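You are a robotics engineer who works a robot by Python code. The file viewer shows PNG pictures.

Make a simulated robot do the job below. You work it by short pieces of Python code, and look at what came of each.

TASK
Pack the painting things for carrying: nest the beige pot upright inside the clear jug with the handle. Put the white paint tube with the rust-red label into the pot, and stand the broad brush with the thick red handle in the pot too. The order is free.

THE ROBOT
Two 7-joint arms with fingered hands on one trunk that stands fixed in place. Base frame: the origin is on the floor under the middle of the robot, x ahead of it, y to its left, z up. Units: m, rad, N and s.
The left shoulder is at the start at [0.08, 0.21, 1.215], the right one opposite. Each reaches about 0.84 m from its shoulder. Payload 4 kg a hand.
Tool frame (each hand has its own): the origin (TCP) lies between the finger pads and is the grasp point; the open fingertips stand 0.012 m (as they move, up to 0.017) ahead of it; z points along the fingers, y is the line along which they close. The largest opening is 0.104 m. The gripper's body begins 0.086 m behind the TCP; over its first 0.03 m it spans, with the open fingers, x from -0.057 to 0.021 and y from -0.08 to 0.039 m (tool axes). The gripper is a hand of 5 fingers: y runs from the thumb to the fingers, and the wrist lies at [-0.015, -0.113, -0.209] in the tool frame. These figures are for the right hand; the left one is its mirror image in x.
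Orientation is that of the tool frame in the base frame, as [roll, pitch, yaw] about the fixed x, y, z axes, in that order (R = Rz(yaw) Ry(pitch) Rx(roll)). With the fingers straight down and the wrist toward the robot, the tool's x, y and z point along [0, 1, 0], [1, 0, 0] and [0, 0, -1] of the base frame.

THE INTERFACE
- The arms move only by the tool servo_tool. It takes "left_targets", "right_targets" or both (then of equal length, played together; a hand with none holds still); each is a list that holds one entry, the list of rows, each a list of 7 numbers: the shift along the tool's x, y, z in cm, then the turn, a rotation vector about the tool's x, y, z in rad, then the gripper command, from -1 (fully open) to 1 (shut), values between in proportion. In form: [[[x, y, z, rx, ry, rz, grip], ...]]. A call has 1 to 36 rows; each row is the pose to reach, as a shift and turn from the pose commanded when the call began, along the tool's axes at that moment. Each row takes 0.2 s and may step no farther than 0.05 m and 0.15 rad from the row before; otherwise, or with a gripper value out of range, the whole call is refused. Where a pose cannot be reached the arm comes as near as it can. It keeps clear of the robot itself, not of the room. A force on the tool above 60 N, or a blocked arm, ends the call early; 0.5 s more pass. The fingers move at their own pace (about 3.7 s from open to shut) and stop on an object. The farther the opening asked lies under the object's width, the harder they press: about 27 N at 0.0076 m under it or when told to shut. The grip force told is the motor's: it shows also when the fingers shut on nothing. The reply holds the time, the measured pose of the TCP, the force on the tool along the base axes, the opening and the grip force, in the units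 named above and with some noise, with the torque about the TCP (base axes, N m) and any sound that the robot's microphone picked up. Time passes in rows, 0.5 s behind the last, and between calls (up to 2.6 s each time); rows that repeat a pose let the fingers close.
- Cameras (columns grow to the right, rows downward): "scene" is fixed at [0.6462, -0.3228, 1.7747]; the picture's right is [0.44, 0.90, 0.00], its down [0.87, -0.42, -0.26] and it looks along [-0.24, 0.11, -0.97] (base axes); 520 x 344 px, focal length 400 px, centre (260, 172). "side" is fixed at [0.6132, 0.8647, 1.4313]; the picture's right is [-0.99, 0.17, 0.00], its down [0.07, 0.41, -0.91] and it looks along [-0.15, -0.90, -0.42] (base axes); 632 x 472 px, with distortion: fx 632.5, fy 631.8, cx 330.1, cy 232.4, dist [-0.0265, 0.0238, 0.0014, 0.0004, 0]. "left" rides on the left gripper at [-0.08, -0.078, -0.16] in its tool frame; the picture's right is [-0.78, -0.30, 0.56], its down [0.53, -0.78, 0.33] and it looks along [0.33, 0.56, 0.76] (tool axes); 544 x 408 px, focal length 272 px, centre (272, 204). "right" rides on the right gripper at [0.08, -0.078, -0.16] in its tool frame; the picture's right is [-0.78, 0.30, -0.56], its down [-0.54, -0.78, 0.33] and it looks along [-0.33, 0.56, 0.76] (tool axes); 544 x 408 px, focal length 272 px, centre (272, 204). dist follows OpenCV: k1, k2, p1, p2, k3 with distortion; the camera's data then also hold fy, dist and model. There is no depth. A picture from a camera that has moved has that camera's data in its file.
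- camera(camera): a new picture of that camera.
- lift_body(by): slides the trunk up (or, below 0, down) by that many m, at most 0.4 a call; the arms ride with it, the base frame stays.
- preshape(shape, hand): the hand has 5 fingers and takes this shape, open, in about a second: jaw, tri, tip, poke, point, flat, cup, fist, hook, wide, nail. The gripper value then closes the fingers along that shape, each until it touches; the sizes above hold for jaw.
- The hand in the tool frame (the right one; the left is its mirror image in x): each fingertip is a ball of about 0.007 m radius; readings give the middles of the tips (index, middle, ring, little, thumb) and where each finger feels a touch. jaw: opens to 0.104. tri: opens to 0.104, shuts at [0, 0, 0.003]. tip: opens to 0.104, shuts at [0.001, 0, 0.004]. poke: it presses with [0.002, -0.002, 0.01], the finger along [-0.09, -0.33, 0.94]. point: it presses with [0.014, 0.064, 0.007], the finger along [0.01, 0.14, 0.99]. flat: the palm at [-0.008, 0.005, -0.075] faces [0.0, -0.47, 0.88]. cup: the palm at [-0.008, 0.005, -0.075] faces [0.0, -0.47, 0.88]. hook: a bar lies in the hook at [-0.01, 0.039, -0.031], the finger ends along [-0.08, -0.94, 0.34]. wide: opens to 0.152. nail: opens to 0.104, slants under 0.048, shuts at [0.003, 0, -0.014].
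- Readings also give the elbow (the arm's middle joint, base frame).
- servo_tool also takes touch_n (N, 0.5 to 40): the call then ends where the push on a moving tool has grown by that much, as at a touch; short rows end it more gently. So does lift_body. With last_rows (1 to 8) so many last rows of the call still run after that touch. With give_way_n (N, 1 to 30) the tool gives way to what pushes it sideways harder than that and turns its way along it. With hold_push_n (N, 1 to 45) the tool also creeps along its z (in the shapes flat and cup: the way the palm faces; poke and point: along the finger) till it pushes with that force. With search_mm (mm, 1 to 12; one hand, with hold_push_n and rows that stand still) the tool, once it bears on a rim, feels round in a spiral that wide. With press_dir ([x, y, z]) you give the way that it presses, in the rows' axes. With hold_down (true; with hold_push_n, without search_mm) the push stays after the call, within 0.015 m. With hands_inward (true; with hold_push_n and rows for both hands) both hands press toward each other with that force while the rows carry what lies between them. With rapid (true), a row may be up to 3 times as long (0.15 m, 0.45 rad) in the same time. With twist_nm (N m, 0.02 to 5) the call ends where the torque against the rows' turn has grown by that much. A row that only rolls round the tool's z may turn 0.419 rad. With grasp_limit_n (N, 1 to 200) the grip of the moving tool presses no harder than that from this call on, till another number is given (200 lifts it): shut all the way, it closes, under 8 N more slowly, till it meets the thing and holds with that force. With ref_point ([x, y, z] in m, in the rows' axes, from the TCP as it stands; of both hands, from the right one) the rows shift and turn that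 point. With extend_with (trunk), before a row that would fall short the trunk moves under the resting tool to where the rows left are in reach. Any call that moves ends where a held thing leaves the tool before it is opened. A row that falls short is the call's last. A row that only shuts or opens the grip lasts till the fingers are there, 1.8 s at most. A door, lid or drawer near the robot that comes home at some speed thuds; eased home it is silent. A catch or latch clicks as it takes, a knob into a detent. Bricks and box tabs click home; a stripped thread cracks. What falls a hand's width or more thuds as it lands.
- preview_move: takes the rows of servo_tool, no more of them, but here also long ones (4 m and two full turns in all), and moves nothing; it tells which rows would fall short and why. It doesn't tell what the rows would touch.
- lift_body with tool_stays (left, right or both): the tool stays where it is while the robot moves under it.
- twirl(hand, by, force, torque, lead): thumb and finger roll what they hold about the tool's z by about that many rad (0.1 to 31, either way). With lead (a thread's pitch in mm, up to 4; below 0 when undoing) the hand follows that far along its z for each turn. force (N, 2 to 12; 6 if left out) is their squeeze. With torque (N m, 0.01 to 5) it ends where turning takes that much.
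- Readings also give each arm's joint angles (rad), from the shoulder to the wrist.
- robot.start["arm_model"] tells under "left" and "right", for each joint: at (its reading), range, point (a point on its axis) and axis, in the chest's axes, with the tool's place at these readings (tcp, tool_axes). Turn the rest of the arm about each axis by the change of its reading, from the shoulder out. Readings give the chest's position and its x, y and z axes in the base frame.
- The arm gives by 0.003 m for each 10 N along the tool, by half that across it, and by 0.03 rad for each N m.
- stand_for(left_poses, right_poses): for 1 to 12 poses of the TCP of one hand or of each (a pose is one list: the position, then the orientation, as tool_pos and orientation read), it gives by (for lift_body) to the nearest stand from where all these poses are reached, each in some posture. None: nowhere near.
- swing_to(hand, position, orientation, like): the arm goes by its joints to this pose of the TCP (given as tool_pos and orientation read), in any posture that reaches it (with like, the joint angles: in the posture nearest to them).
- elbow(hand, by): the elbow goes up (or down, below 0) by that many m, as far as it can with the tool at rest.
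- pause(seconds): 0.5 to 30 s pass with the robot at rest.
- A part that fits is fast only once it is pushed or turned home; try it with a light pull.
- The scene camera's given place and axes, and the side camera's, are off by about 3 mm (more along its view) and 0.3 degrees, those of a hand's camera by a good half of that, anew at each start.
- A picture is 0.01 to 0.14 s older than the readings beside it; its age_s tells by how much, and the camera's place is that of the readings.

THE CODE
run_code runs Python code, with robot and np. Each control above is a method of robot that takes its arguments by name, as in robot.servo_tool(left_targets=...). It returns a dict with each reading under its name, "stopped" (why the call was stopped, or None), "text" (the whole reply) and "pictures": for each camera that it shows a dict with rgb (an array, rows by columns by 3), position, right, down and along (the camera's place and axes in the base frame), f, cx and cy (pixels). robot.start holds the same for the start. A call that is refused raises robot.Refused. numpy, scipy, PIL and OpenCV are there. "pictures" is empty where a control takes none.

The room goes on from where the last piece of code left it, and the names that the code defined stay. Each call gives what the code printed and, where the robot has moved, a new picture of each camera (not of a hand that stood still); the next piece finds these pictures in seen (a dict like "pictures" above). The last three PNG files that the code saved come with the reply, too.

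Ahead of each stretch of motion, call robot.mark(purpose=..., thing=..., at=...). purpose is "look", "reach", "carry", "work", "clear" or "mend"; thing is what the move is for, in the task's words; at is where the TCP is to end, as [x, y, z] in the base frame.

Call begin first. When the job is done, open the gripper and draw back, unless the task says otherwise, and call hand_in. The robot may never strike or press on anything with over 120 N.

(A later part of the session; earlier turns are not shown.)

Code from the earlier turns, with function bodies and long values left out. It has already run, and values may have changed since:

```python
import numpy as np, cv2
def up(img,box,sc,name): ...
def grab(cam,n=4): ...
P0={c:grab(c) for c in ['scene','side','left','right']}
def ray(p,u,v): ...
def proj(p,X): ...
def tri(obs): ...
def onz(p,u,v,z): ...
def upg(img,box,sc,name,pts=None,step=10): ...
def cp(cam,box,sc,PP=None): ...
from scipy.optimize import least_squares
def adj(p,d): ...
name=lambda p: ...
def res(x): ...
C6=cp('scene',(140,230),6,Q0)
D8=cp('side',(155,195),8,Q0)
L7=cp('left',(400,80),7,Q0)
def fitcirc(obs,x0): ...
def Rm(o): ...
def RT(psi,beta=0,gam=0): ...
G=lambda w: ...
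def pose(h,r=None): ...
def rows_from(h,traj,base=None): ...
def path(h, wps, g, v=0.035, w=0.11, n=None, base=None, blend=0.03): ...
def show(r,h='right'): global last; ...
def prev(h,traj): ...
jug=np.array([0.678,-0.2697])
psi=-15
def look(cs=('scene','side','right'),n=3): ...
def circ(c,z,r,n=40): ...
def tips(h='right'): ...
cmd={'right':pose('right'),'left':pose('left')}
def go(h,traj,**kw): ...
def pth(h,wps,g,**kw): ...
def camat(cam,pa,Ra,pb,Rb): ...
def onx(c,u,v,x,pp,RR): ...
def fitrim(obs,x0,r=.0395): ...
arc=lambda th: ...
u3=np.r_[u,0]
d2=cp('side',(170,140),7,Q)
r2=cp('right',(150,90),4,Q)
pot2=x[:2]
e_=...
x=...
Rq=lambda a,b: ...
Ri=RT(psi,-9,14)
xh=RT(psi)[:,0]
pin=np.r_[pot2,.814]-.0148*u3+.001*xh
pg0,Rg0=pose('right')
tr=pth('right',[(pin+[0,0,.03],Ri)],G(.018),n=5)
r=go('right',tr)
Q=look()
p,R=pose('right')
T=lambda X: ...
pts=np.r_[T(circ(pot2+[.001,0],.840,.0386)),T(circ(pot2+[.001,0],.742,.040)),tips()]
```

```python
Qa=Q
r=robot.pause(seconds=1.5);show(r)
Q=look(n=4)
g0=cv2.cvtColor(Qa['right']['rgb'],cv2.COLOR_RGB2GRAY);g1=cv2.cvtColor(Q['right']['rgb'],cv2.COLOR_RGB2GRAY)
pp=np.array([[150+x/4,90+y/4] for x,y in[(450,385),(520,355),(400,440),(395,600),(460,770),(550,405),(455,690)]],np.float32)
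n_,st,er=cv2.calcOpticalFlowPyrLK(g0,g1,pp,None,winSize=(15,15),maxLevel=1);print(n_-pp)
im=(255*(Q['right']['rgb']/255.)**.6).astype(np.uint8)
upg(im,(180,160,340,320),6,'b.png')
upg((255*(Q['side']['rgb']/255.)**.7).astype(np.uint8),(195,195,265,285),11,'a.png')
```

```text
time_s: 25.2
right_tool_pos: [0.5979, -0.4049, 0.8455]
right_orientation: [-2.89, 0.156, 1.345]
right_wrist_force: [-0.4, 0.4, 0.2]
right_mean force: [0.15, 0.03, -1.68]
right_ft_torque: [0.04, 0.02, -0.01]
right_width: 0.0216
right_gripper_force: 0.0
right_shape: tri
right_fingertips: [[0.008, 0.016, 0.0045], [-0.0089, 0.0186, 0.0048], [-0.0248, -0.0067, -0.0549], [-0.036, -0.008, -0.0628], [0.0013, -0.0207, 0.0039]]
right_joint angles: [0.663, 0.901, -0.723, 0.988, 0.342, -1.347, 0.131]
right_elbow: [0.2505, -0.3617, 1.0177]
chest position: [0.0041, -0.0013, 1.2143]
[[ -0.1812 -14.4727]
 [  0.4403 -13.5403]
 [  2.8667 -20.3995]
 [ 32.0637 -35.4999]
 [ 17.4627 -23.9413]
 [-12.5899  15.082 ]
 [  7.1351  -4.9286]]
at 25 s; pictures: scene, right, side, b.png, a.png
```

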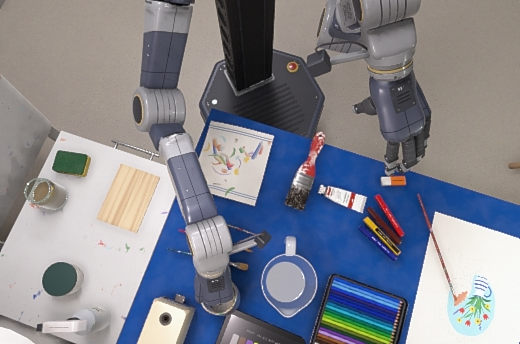

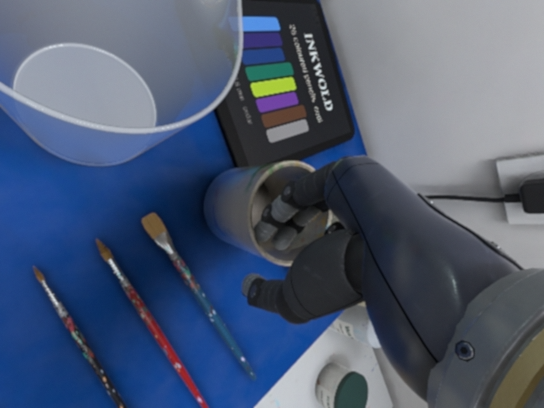

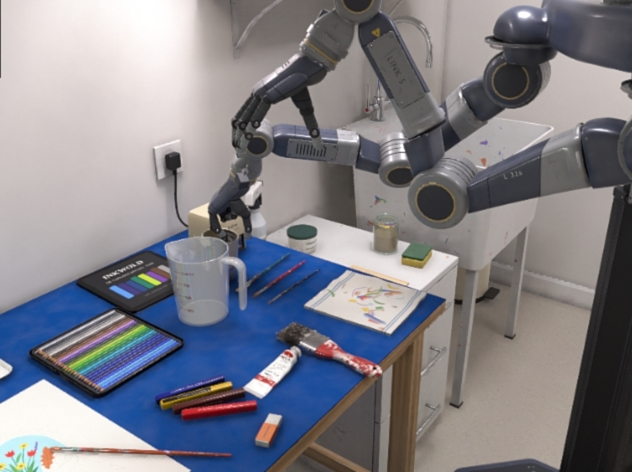

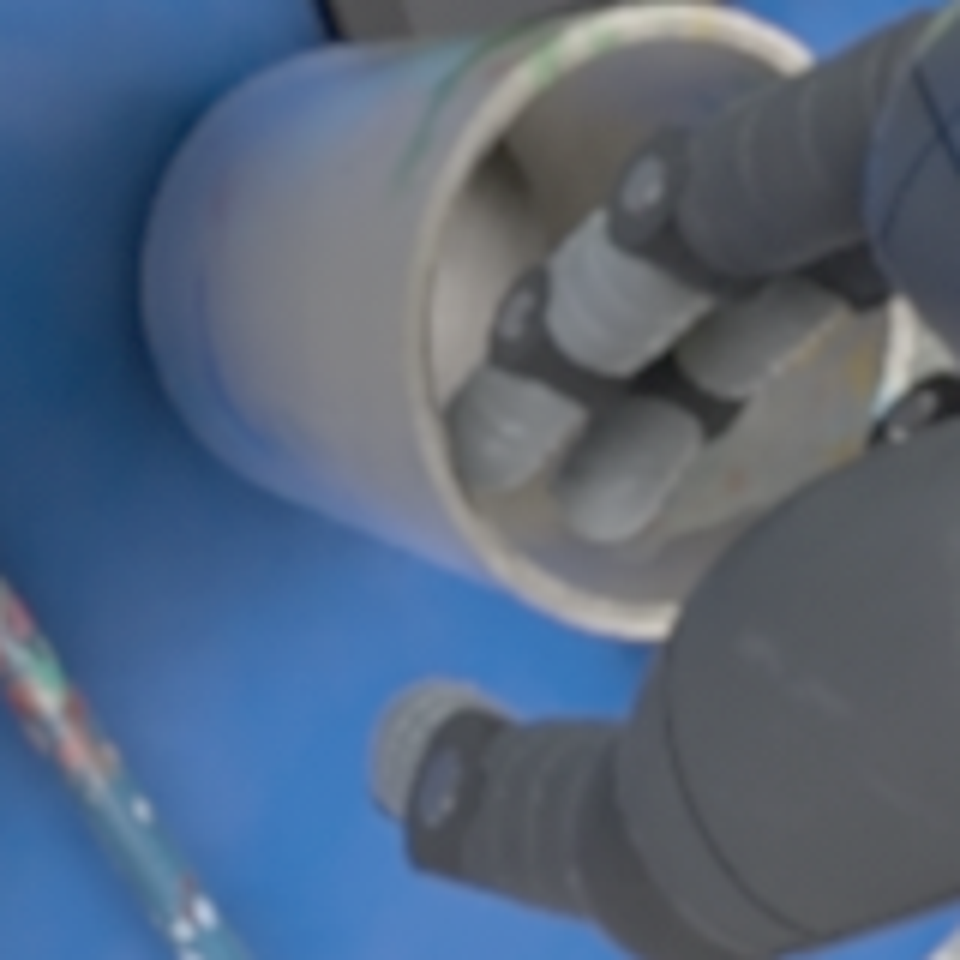

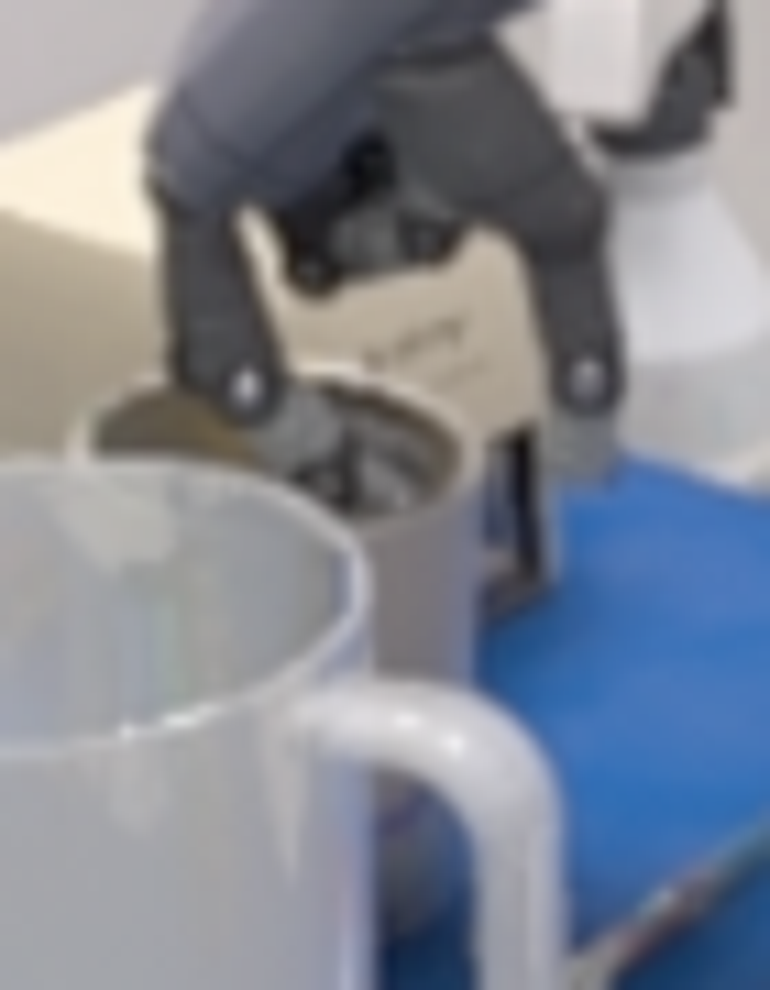

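```python
p,R=pose('right')
r6=cp('right',(180,160),6,Q);d11=cp('side',(195,195),11,Q)
x,e_=fitcirc([r6(418,330),r6(450,170),r6(550,55),r6(680,15),r6(790,58),r6(902,330),r6(885,400),r6(620,622),r6(520,577),r6(445,470),d11(82,435),d11(470,445),d11(300,365),d11(400,513),d11(150,385)],[.63,-.42,.84,.04]);print(x,e_)
pot3=x[:2]
def sil_r(c,u_,v_,ctr):
    o,d=ray(c,u_,v_);t=np.dot(ctr-o[:2],d[:2])/np.dot(d[:2],d[:2]);X=o+t*d
    return np.linalg.norm(X[:2]-ctr),X[2]
for a_ in[(480,580),(400,545),(330,515),(270,480),(450,38),(380,42),(330,48)]:print(a_,sil_r(*r6(*a_),pot3))
for a_ in[(482,480),(478,560),(474,660)]:print(a_,sil_r(*d11(*a_),pot3))
for z in(.740,.745,.75):print(z,[round(np.linalg.norm(onz(*r6(*a_),z)[:2]-pot3),4) for a_ in[(142,280),(165,380),(215,445),(160,190),(220,105),(290,58)]])
Qs=Q
print('lid',onz(Q['scene'],228,310.3,.75))
d=np.abs(Q['scene']['rgb'].astype(int)-P0['scene']['rgb']).astype(np.uint8)
upg(np.clip(d*3.,0,255).astype(np.uint8),(130,200,340,344),5,'a.png')
upg(im,(180,140,360,320),6,'b.png',proj(Q['right'],np.r_[circ(pot3,x[2],x[3]),circ(pot3,.742,.038)]))
```

```text
[ 0.6356 -0.4204  0.8414  0.0404] [ 0.4 -0.4 -1.8 -1.1 -0.1  0.2 -1.7 -0.1  1.   1.1  0.8 -2.3 -0.6  1.6
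  2.9]
(480, 580) (np.float64(0.03867542479153244), np.float64(0.8063795416657997))
(400, 545) (np.float64(0.03590243090771044), np.float64(0.7811583311806706))
(330, 515) (np.float64(0.03314557820310794), np.float64(0.7553048533480069))
(270, 480) (np.float64(0.028727195025539214), np.float64(0.7281924189869527))
(450, 38) (np.float64(0.042892859304591774), np.float64(0.8065297941826095))
(380, 42) (np.float64(0.04532926481468843), np.float64(0.7890033498435683))
(330, 48) (np.float64(0.046789682334818866), np.float64(0.7747077060532066))
(482, 480) (np.float64(0.03967111759613312), np.float64(0.8310622212323587))
(478, 560) (np.float64(0.03779599093543634), np.float64(0.8131842795925109))
(474, 660) (np.float64(0.03562458539623483), np.float64(0.7905659427876184))
0.74 [np.float64(0.0353), np.float64(0.0317), np.float64(0.0296), np.float64(0.0389), np.float64(0.0436), np.float64(0.0486)]
0.745 [np.float64(0.0372), np.float64(0.0336), np.float64(0.031), np.float64(0.0403), np.float64(0.044), np.float64(0.048)]
0.75 [np.float64(0.0391), np.float64(0.0356), np.float64(0.0325), np.float64(0.0417), np.float64(0.0445), np.float64(0.0476)]
lid [ 0.6777 -0.4249  0.75  ]
at 25 s; pictures: a.png, b.png
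```

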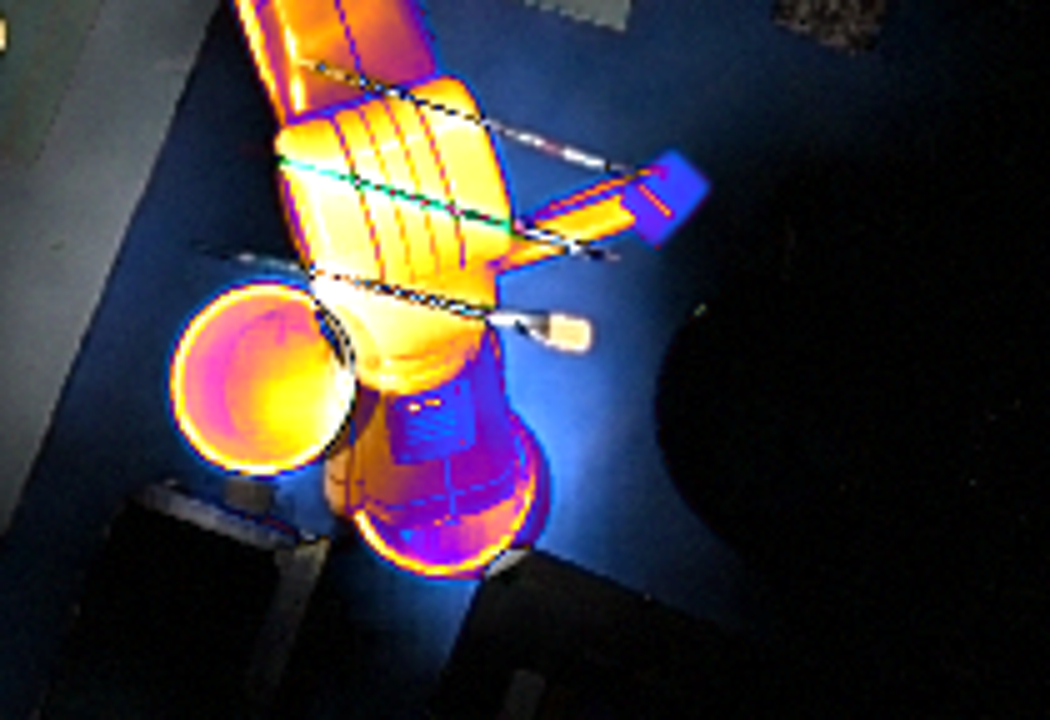

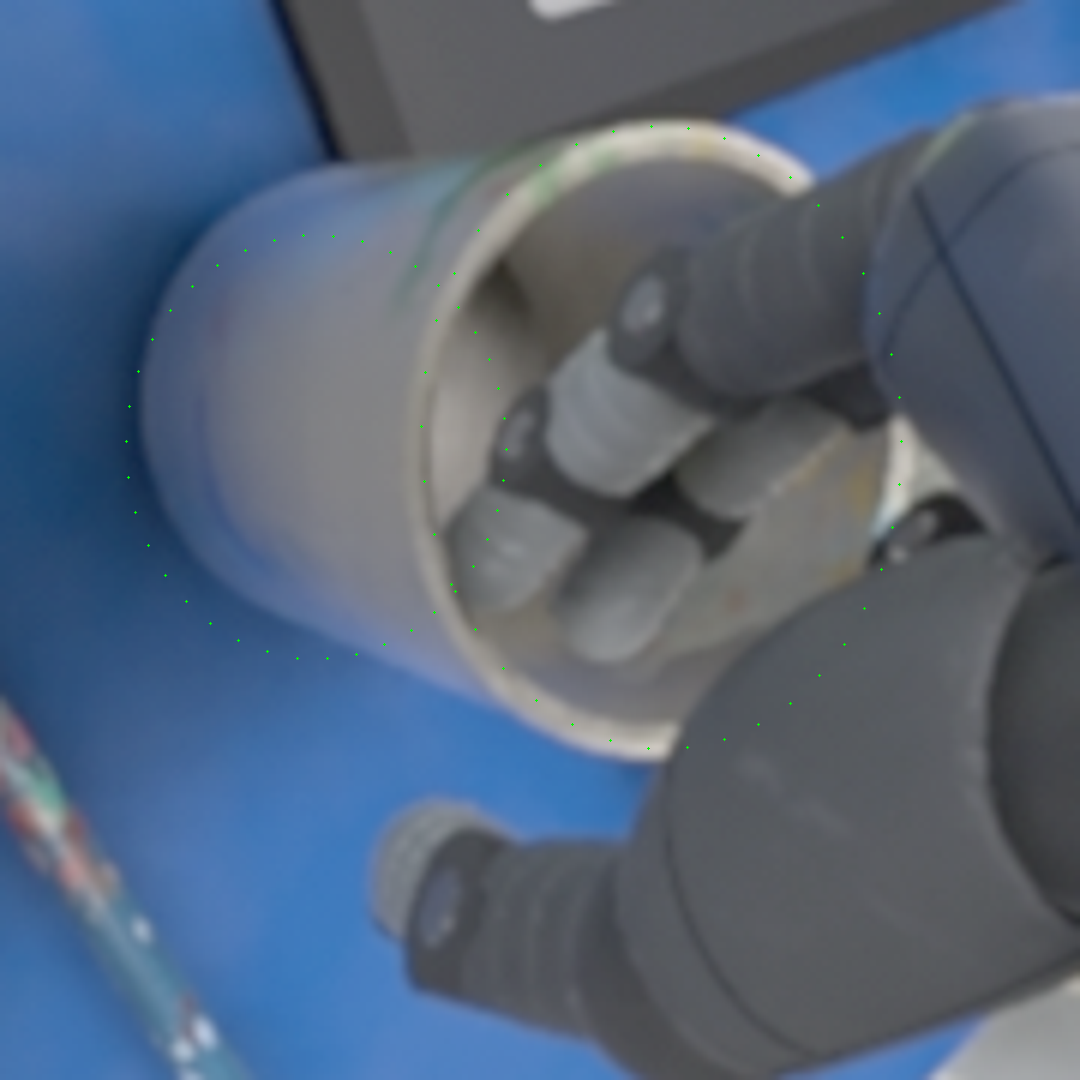

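```python
Q=look(n=4)
r=robot.camera(camera='right');print(r['text'])
im=(255*(Q['right']['rgb']/255.)**.6).astype(np.uint8)
upg(im,(180,140,360,320),6,'b.png',proj(Q['right'],np.r_[circ(pot3,x[2],x[3]),circ(pot3,.742,.038)]))
upg((255*(Q['side']['rgb']/255.)**.7).astype(np.uint8),(180,200,270,295),11,'a.png')
upg(Q['scene']['rgb'],(180,265,260,335),12,'c.png')
```

```text
taken
at 25 s; pictures: b.png, a.png, c.png
```

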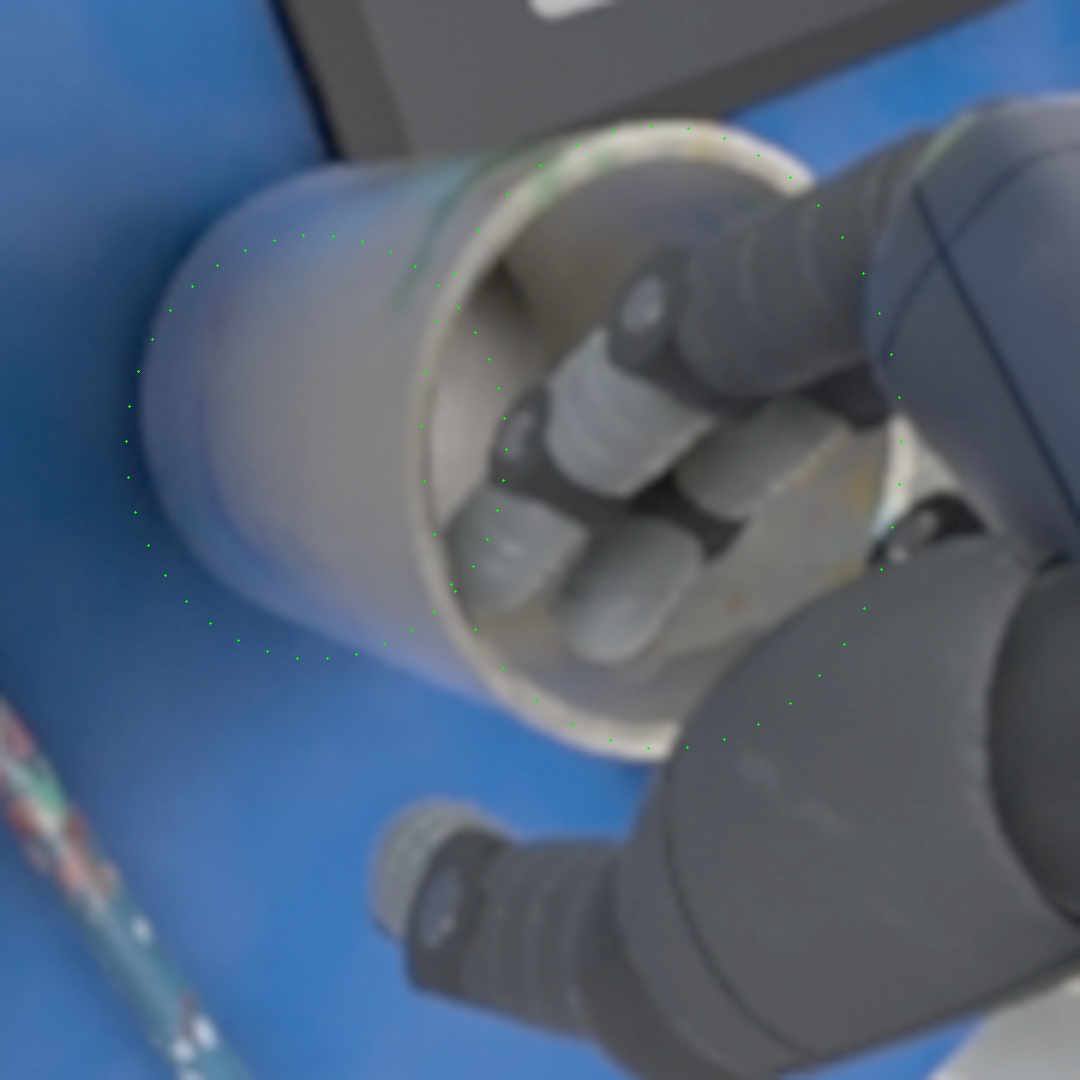

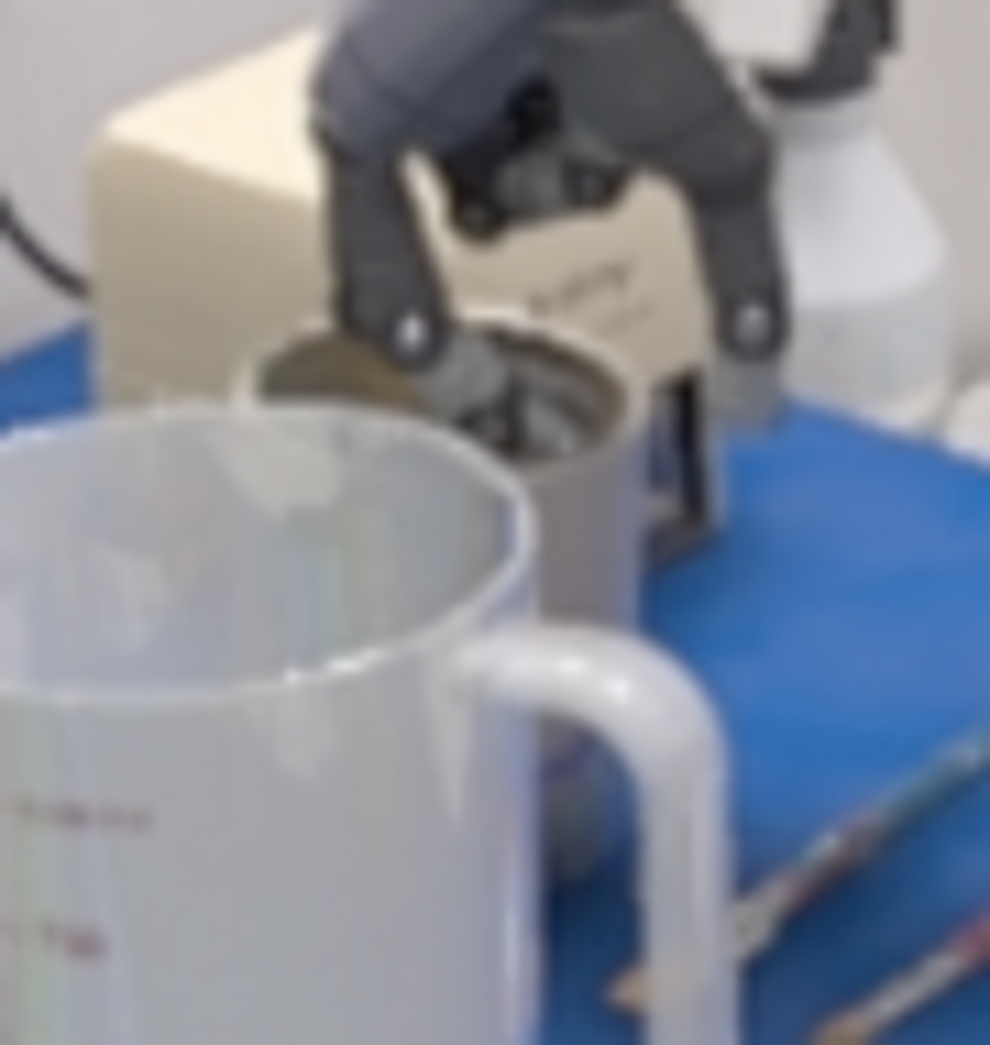

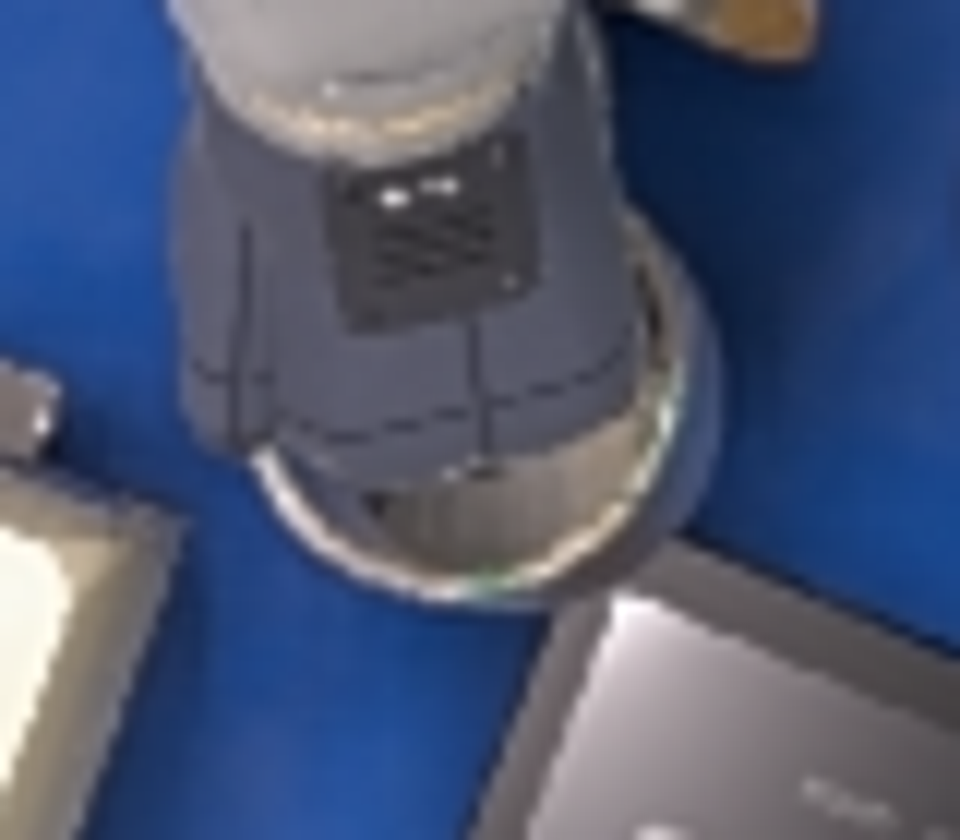

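```python
def unit(v):v=np.array(v,float);return v/np.linalg.norm(v)
def fitpot(rim,sil,x0,fix=None):
    def f(x):
        n=unit([x[3],x[4],1]);c0=x[:3];rm,rt,k=fix if fix else x[5:8];out=[]
        for c_,u_,v_ in rim:
            o,d=ray(c_,u_,v_);X=o+d*np.dot(c0-o,n)/np.dot(d,n);w=X-c0;t=np.cross(n,unit(w))
            out.append((np.linalg.norm(w)-rm)*abs(np.dot(unit(np.cross(d,t)),unit(w))))
        for c_,u_,v_ in sil:
            o,d=ray(c_,u_,v_);s,t=np.linalg.lstsq(np.c_[d,-n],c0-o,rcond=None)[0]
            out.append(np.linalg.norm(o+s*d-c0-t*n)-(rt+k*t))
        return np.array(out)*1000
    s=least_squares(f,x0,x_scale=np.array([1,1,1,20,20,1,1,20])[:len(x0)]*.001);return s.x,np.round(s.fun,1)
r6=cp('right',(180,140),6,Q);d11=cp('side',(180,200),11,Q);c12=cp('scene',(180,265),12,Q)
x,e_=fitpot([r6(418,450),r6(450,290),r6(550,175),r6(680,138),r6(790,180),r6(902,450),r6(885,520),r6(620,742),r6(520,697),r6(445,590),d11(247,382),d11(635,395),d11(470,310),d11(565,462),d11(310,330),c12(265,465),c12(340,555),c12(450,590),c12(590,535),c12(665,420),c12(660,280)],
 [r6(470,690),r6(400,665),r6(330,635),r6(450,158),r6(380,161),d11(647,430),d11(643,510),d11(639,600)],[.635,-.42,.842,-.1,0,.039,.041,0.]);print(x,e_)
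def circ3(c0,n,r,m=40):
    a_=unit(np.cross(n,[0,1,0]));b_=np.cross(n,a_);t=np.linspace(0,2*np.pi,m,endpoint=False)
    return c0+r*(np.outer(np.cos(t),a_)+np.outer(np.sin(t),b_))
c3=x[:3];n3=unit([x[3],x[4],1])
for H in(.092,.096,.1):
    o_=[]
    for a_ in[(142,400),(165,500),(215,565),(160,310),(220,225),(290,178)]:
        o,d=ray(*r6(*a_));cb=c3-H*n3;X=o+d*np.dot(cb-o,n3)/np.dot(d,n3);o_.append(np.linalg.norm(X-cb))
    print(H,np.array(o_))
pts=np.r_[circ3(c3,n3,x[5]),circ3(c3-.096*n3,n3,.038)]
upg(im,(180,140,360,320),6,'b.png',proj(Q['right'],pts))
upg((255*(Q['side']['rgb']/255.)**.7).astype(np.uint8),(180,200,270,295),11,'a.png',proj(Q['side'],pts))
```

```text
[ 0.6354 -0.4219  0.8398 -0.1057  0.0126  0.0396  0.04   -0.0176] [ 0.4  1.   0.5 -0.1 -0.8 -0.3 -1.   0.6  0.6  0.3  0.1 -1.7  1.  -1.4
  0.4  0.7  0.4  0.3 -0.5 -0.3 -0.3  0.2  0.4 -0.1 -0.3  0.3  0.1 -0.2
 -0.4]
0.092 [0.0426 0.0418 0.0406 0.0425 0.0419 0.042 ]
0.096 [0.0412 0.0407 0.04   0.0412 0.041  0.0417]
0.1 [0.0399 0.0396 0.0394 0.0399 0.0401 0.0414]
at 25 s; pictures: b.png, a.png
```

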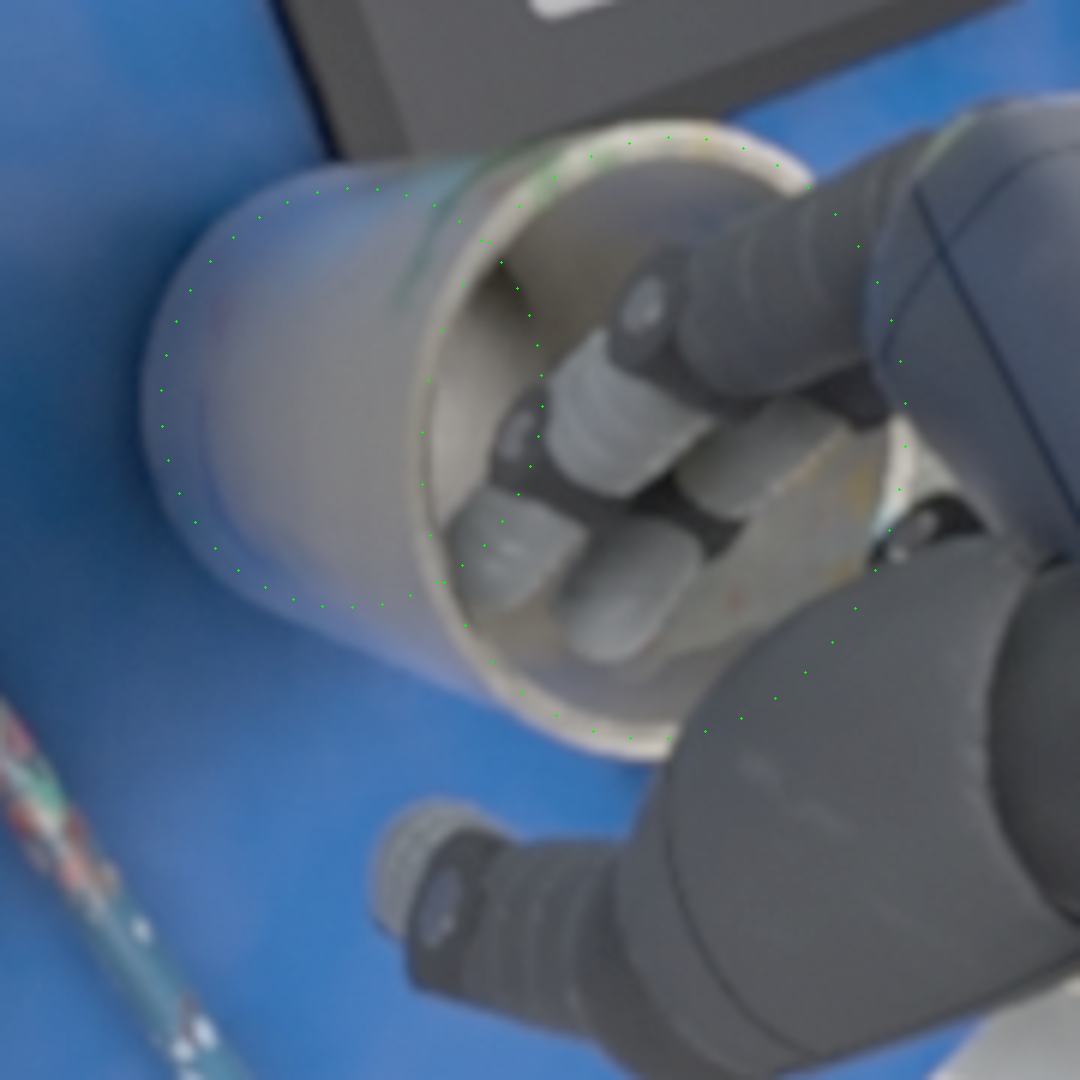

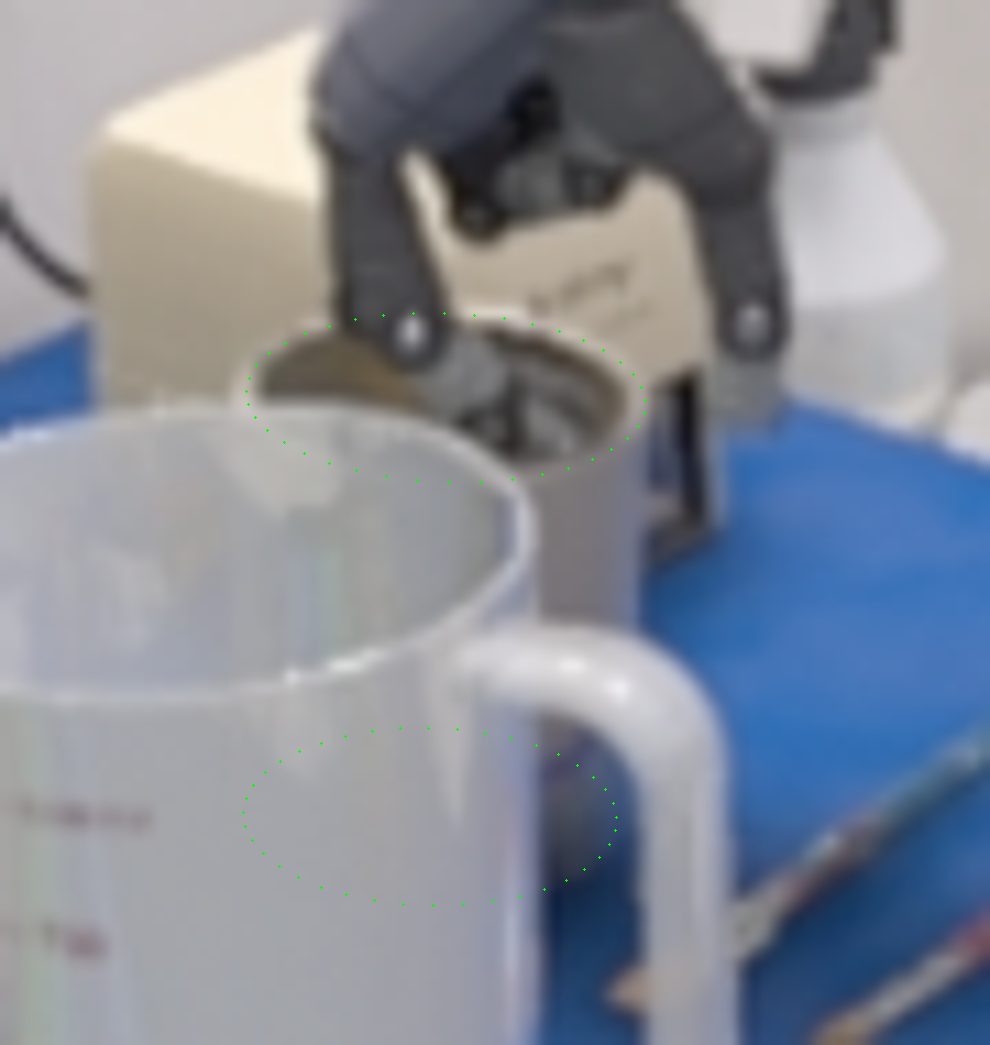

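```python
psi=-25;u3=RT(psi)[:,1];xh=RT(psi)[:,0]
Rp=RT(psi,-10,-2)
un=unit(u3-n3*np.dot(u3,n3))
pg=c3-.0387*un-.0105*n3;print(pg)
above=np.r_[jug,1.015]-.008*u3
print(robot.preview_move(right_targets=[rows_from('right',[(pg,Rp,1),(pg+[.03,0,.18],Rp,1),(above,Rp,1),(np.r_[jug,.85]-.03*u3,RT(psi,-10,18),1)],cmd['right'])])['text'])
robot.mark(purpose='mend',thing='beige pot',at=[float(v) for v in pg])
tr=pth('right',[(pg,Rp)],G(.018),n=5)
tr+=[(pg,Rp,G(.012)),(pg,Rp,1),(pg,Rp,1),(pg,Rp,1)]
r=go('right',tr)
if r['right_gripper_force']>15 and r['right_width']>.002:
    robot.mark(purpose='carry',thing='beige pot',at=[0.648,-0.254,0.845])
    tr=pth('right',[(pg+.018*u3+[0,0,.019],Rp),(pg+.032*u3+[0,0,.033],Rp),(pg+.036*u3+[0,0.004,.055],Rp)],1,n=8,blend=.006)
    r=go('right',tr)
Q=look()
im=(255*(Q['right']['rgb']/255.)**.6).astype(np.uint8)
upg(im,(150,140,350,320),6,'b.png')
upg((255*(Q['side']['rgb']/255.)**.7).astype(np.uint8),(165,170,265,280),10,'a.png')
```

```text
[ 0.6017 -0.4057  0.8255]
every row is in reach
right fingertips at the last pose, as now bent (base frame): [[0.667, -0.255, 0.84], [0.662, -0.273, 0.841], [0.655, -0.275, 0.908], [0.653, -0.285, 0.916], [0.632, -0.247, 0.852]]
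time_s: 28.3
right_tool_pos: [0.6004, -0.4063, 0.8271]
right_orientation: [3.102, 0.179, 1.123]
right_wrist_force: [0.8, -1.8, 2.3]
right_mean force: [0.71, -0.25, 0.65]
right_ft_torque: [-0.09, -0.03, -0.03]
right_width: 0.0067
right_gripper_force: 27.2
right_shape: tri
right_fingertips: [[0.0111, 0.0083, 0.0026], [-0.0071, 0.0072, 0.0012], [-0.0254, -0.0062, -0.0648], [-0.0375, -0.0065, -0.0699], [0.0045, -0.0052, 0.0008]]
right_touch: [[0.0129, 0.0041, 0.0032], [-0.0092, 0.0043, 0.0044], -, -, [0.0033, -0.0016, -0.0003]]
right_joint angles: [0.728, 0.679, -0.771, 1.206, 0.016, -1.155, 0.436]
right_elbow: [0.2019, -0.3377, 0.9729]
right joints allow a turn about the tool's z of: [1.571, -1.571]
chest position: [0.0026, -0.0021, 1.2136]
stopped: None
time_s: 30.2
right_tool_pos: [0.6339, -0.4176, 0.8797]
right_orientation: [3.108, 0.175, 1.128]
right_wrist_force: [0.3, -0.8, -2.7]
right_ft_torque: [0.02, 0.05, 0.03]
right_width: 0.0047
right_gripper_force: 26.7
right_shape: tri
right_fingertips: [[0.0049, 0.0084, 0.0041], [-0.0062, 0.0076, 0.0019], [-0.0252, -0.0041, -0.0656], [-0.0364, -0.0046, -0.0704], [0.0012, -0.0037, 0.0003]]
right_touch: [[0.0047, 0.0049, 0.002], [-0.0058, 0.0043, 0.0008], -, -, [0.0011, 0.0, 0.0027]]
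right_joint angles: [0.658, 0.845, -0.714, 1.119, 0.099, -1.229, 0.398]
right_elbow: [0.2432, -0.3491, 1.0075]
right joints allow a turn about the tool's z of: [1.396, -1.396]
chest position: [0.0041, -0.003, 1.2145]
stopped: None
at 30 s; pictures: scene, right, side, b.png, a.png
```

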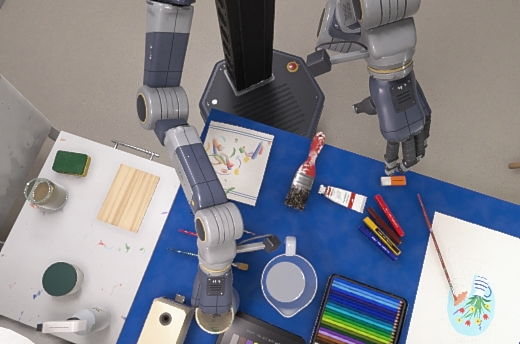

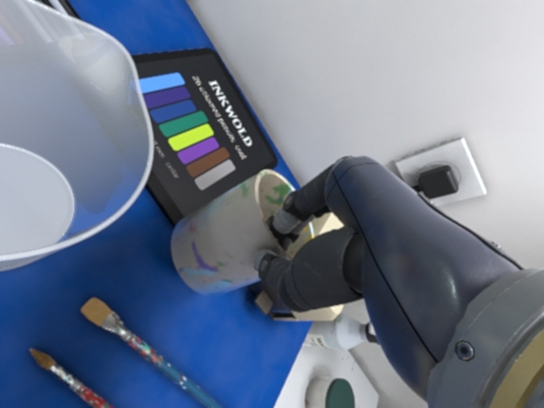

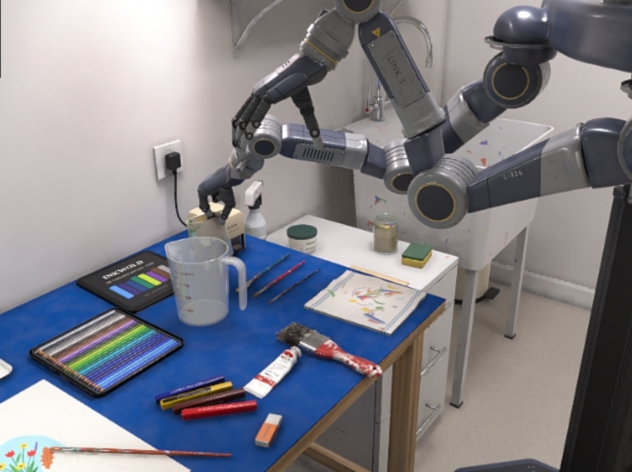

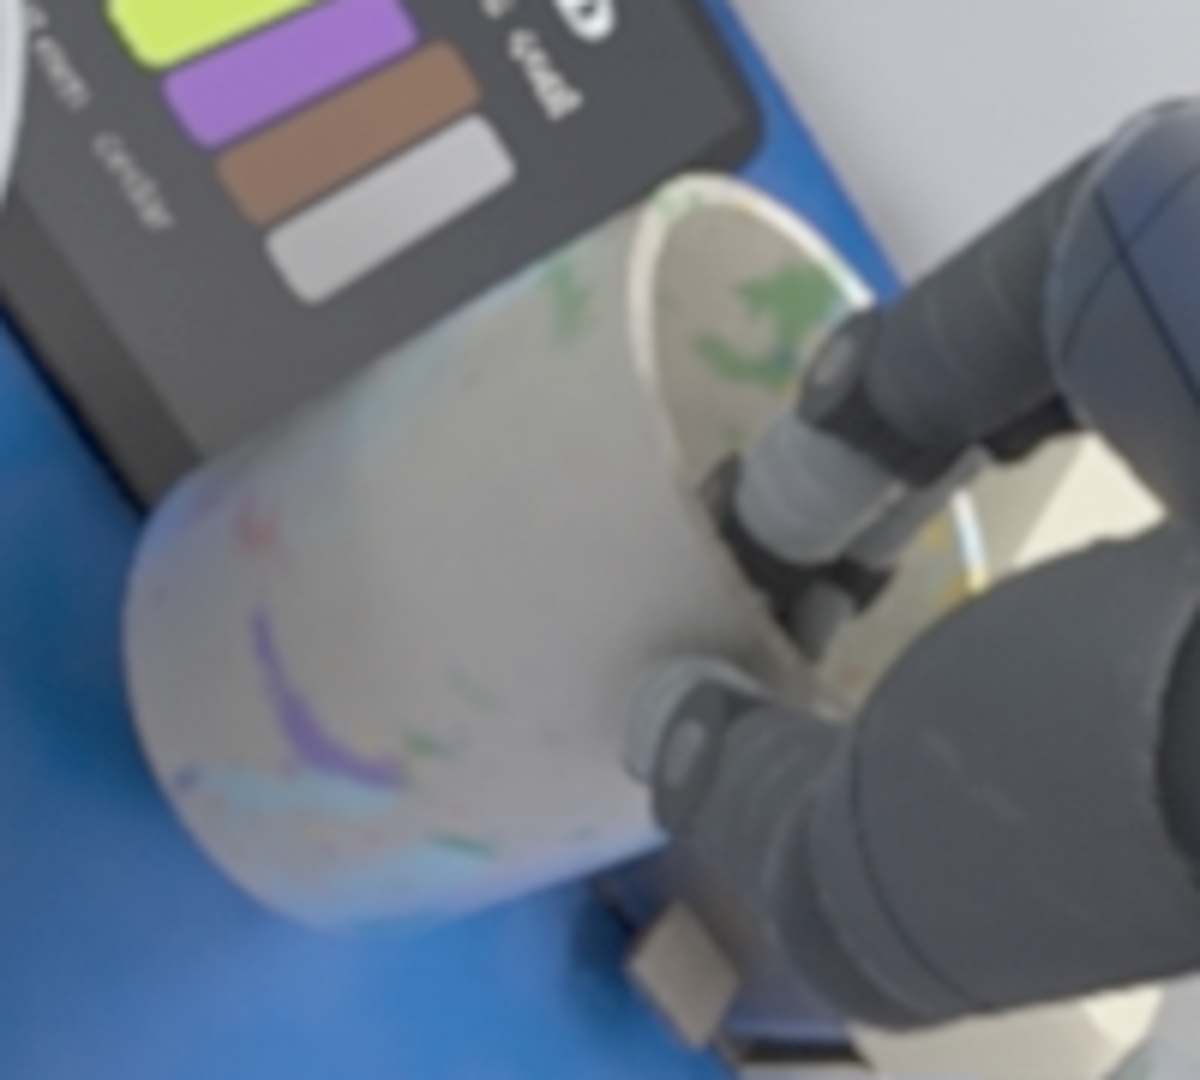

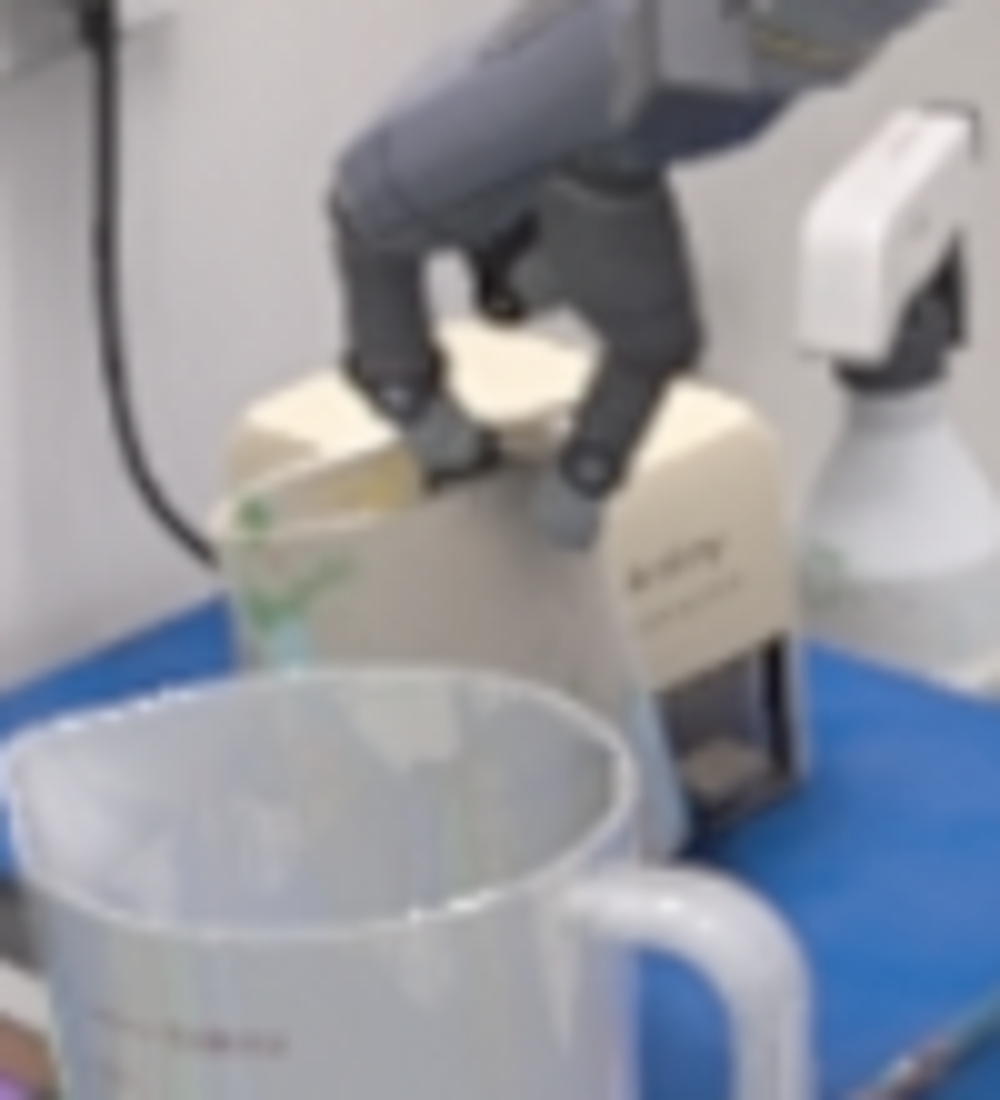

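```python
p,R=pose('right');Qa=Q
r6=cp('right',(150,140),6,Q);d10=cp('side',(165,170),10,Q)
x,e_=fitpot([r6(640,300),r6(655,215),r6(705,185),r6(780,218),r6(855,295),r6(662,420),r6(960,505),r6(977,570),r6(720,540),r6(800,665),d10(222,525),d10(300,535),d10(400,505),d10(320,460),d10(380,437),d10(550,415)],
 [r6(600,230),r6(500,290),r6(400,347),r6(300,405),r6(640,850),r6(560,880),r6(480,908),d10(620,620),d10(655,720),d10(680,790)],[.67,-.44,.875,.33,-.18],fix=(.039,.041,0));print(x,e_)
c4=x[:3];n4=unit([x[3],x[4],1])
print('tilt',np.degrees(np.arccos(n4[2])),'az',np.degrees(np.arctan2(n4[1],n4[0])))
print('depth of tips',(c4-tips())@n4)
Hh=RT(psi)
print('rim c',(c4-p)@Hh,'bottom c',(c4-.096*n4-p)@Hh)
```

```text
[ 0.6693 -0.4401  0.8797  0.2151 -0.1951] [ 0.2  0.7  0.5 -0.3 -0.5 -0.  -0.6 -0.2 -0.9 -0.2 -1.5  1.3 -0.1 -0.2
  0.6  0.4 -0.4 -0.5 -0.2 -0.1 -0.3 -0.2 -0.3 -1.3 -0.2  0.7]
tilt 16.19343492146145 az -42.20851489360305
depth of tips [ 0.014   0.0095 -0.054  -0.061   0.0132]
rim c [-0.0055  0.0416  0.    ] bottom c [0.0025 0.016  0.0922]
at 30 s; pictures: none, as the robot has not moved
```

```python
pc,Rc=cmd['right']
ab=np.r_[jug,1.018]-.017*u3-.001*xh
tr=pth('right',[(np.r_[pc[:2],1.018],Rp),(ab,Rp),(ab+[0,0,-.04],Rp)],1,n=15,blend=.025)
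r=go('right',tr)
Q=look()
p2,R2=pose('right')
T=lambda X:(X-p)@R@R2.T+p2
pts=T(np.r_[circ3(c4,n4,.039),circ3(c4-.094*n4,n4,.041)])
im=(255*(Q['right']['rgb']/255.)**.6).astype(np.uint8)
upg(im,(130,130,350,330),5,'b.png',proj(Q['right'],pts))
upg((255*(Q['side']['rgb']/255.)**.7).astype(np.uint8),(150,160,260,280),9,'a.png',proj(Q['side'],pts))
upg(Q['scene']['rgb'],(250,245,340,335),10,'c.png',proj(Q['scene'],pts))
```

```text
time_s: 33.7
right_tool_pos: [0.6626, -0.2644, 0.9775]
right_orientation: [3.108, 0.176, 1.128]
right_wrist_force: [0.0, 0.1, -2.0]
right_ft_torque: [0.06, 0.07, 0.03]
right_width: 0.0053
right_gripper_force: 26.9
right_shape: tri
right_fingertips: [[0.0038, 0.0073, 0.003], [-0.0081, 0.0075, 0.0021], [-0.0252, -0.0041, -0.0656], [-0.0364, -0.0046, -0.0704], [0.0003, -0.0055, 0.0016]]
right_touch: [[0.0042, 0.0055, 0.0017], [-0.0066, 0.0026, 0.0006], -, -, [0.0011, -0.0004, 0.0018]]
right_joint angles: [0.335, 1.047, -0.728, 1.157, 0.086, -1.571, 0.646]
right_elbow: [0.3147, -0.3048, 1.0545]
right joints allow a turn about the tool's z of: [1.222, -1.745]
chest position: [0.0042, -0.0012, 1.2161]
stopped: None
at 34 s; pictures: scene, right, side, b.png, a.png, c.png
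```

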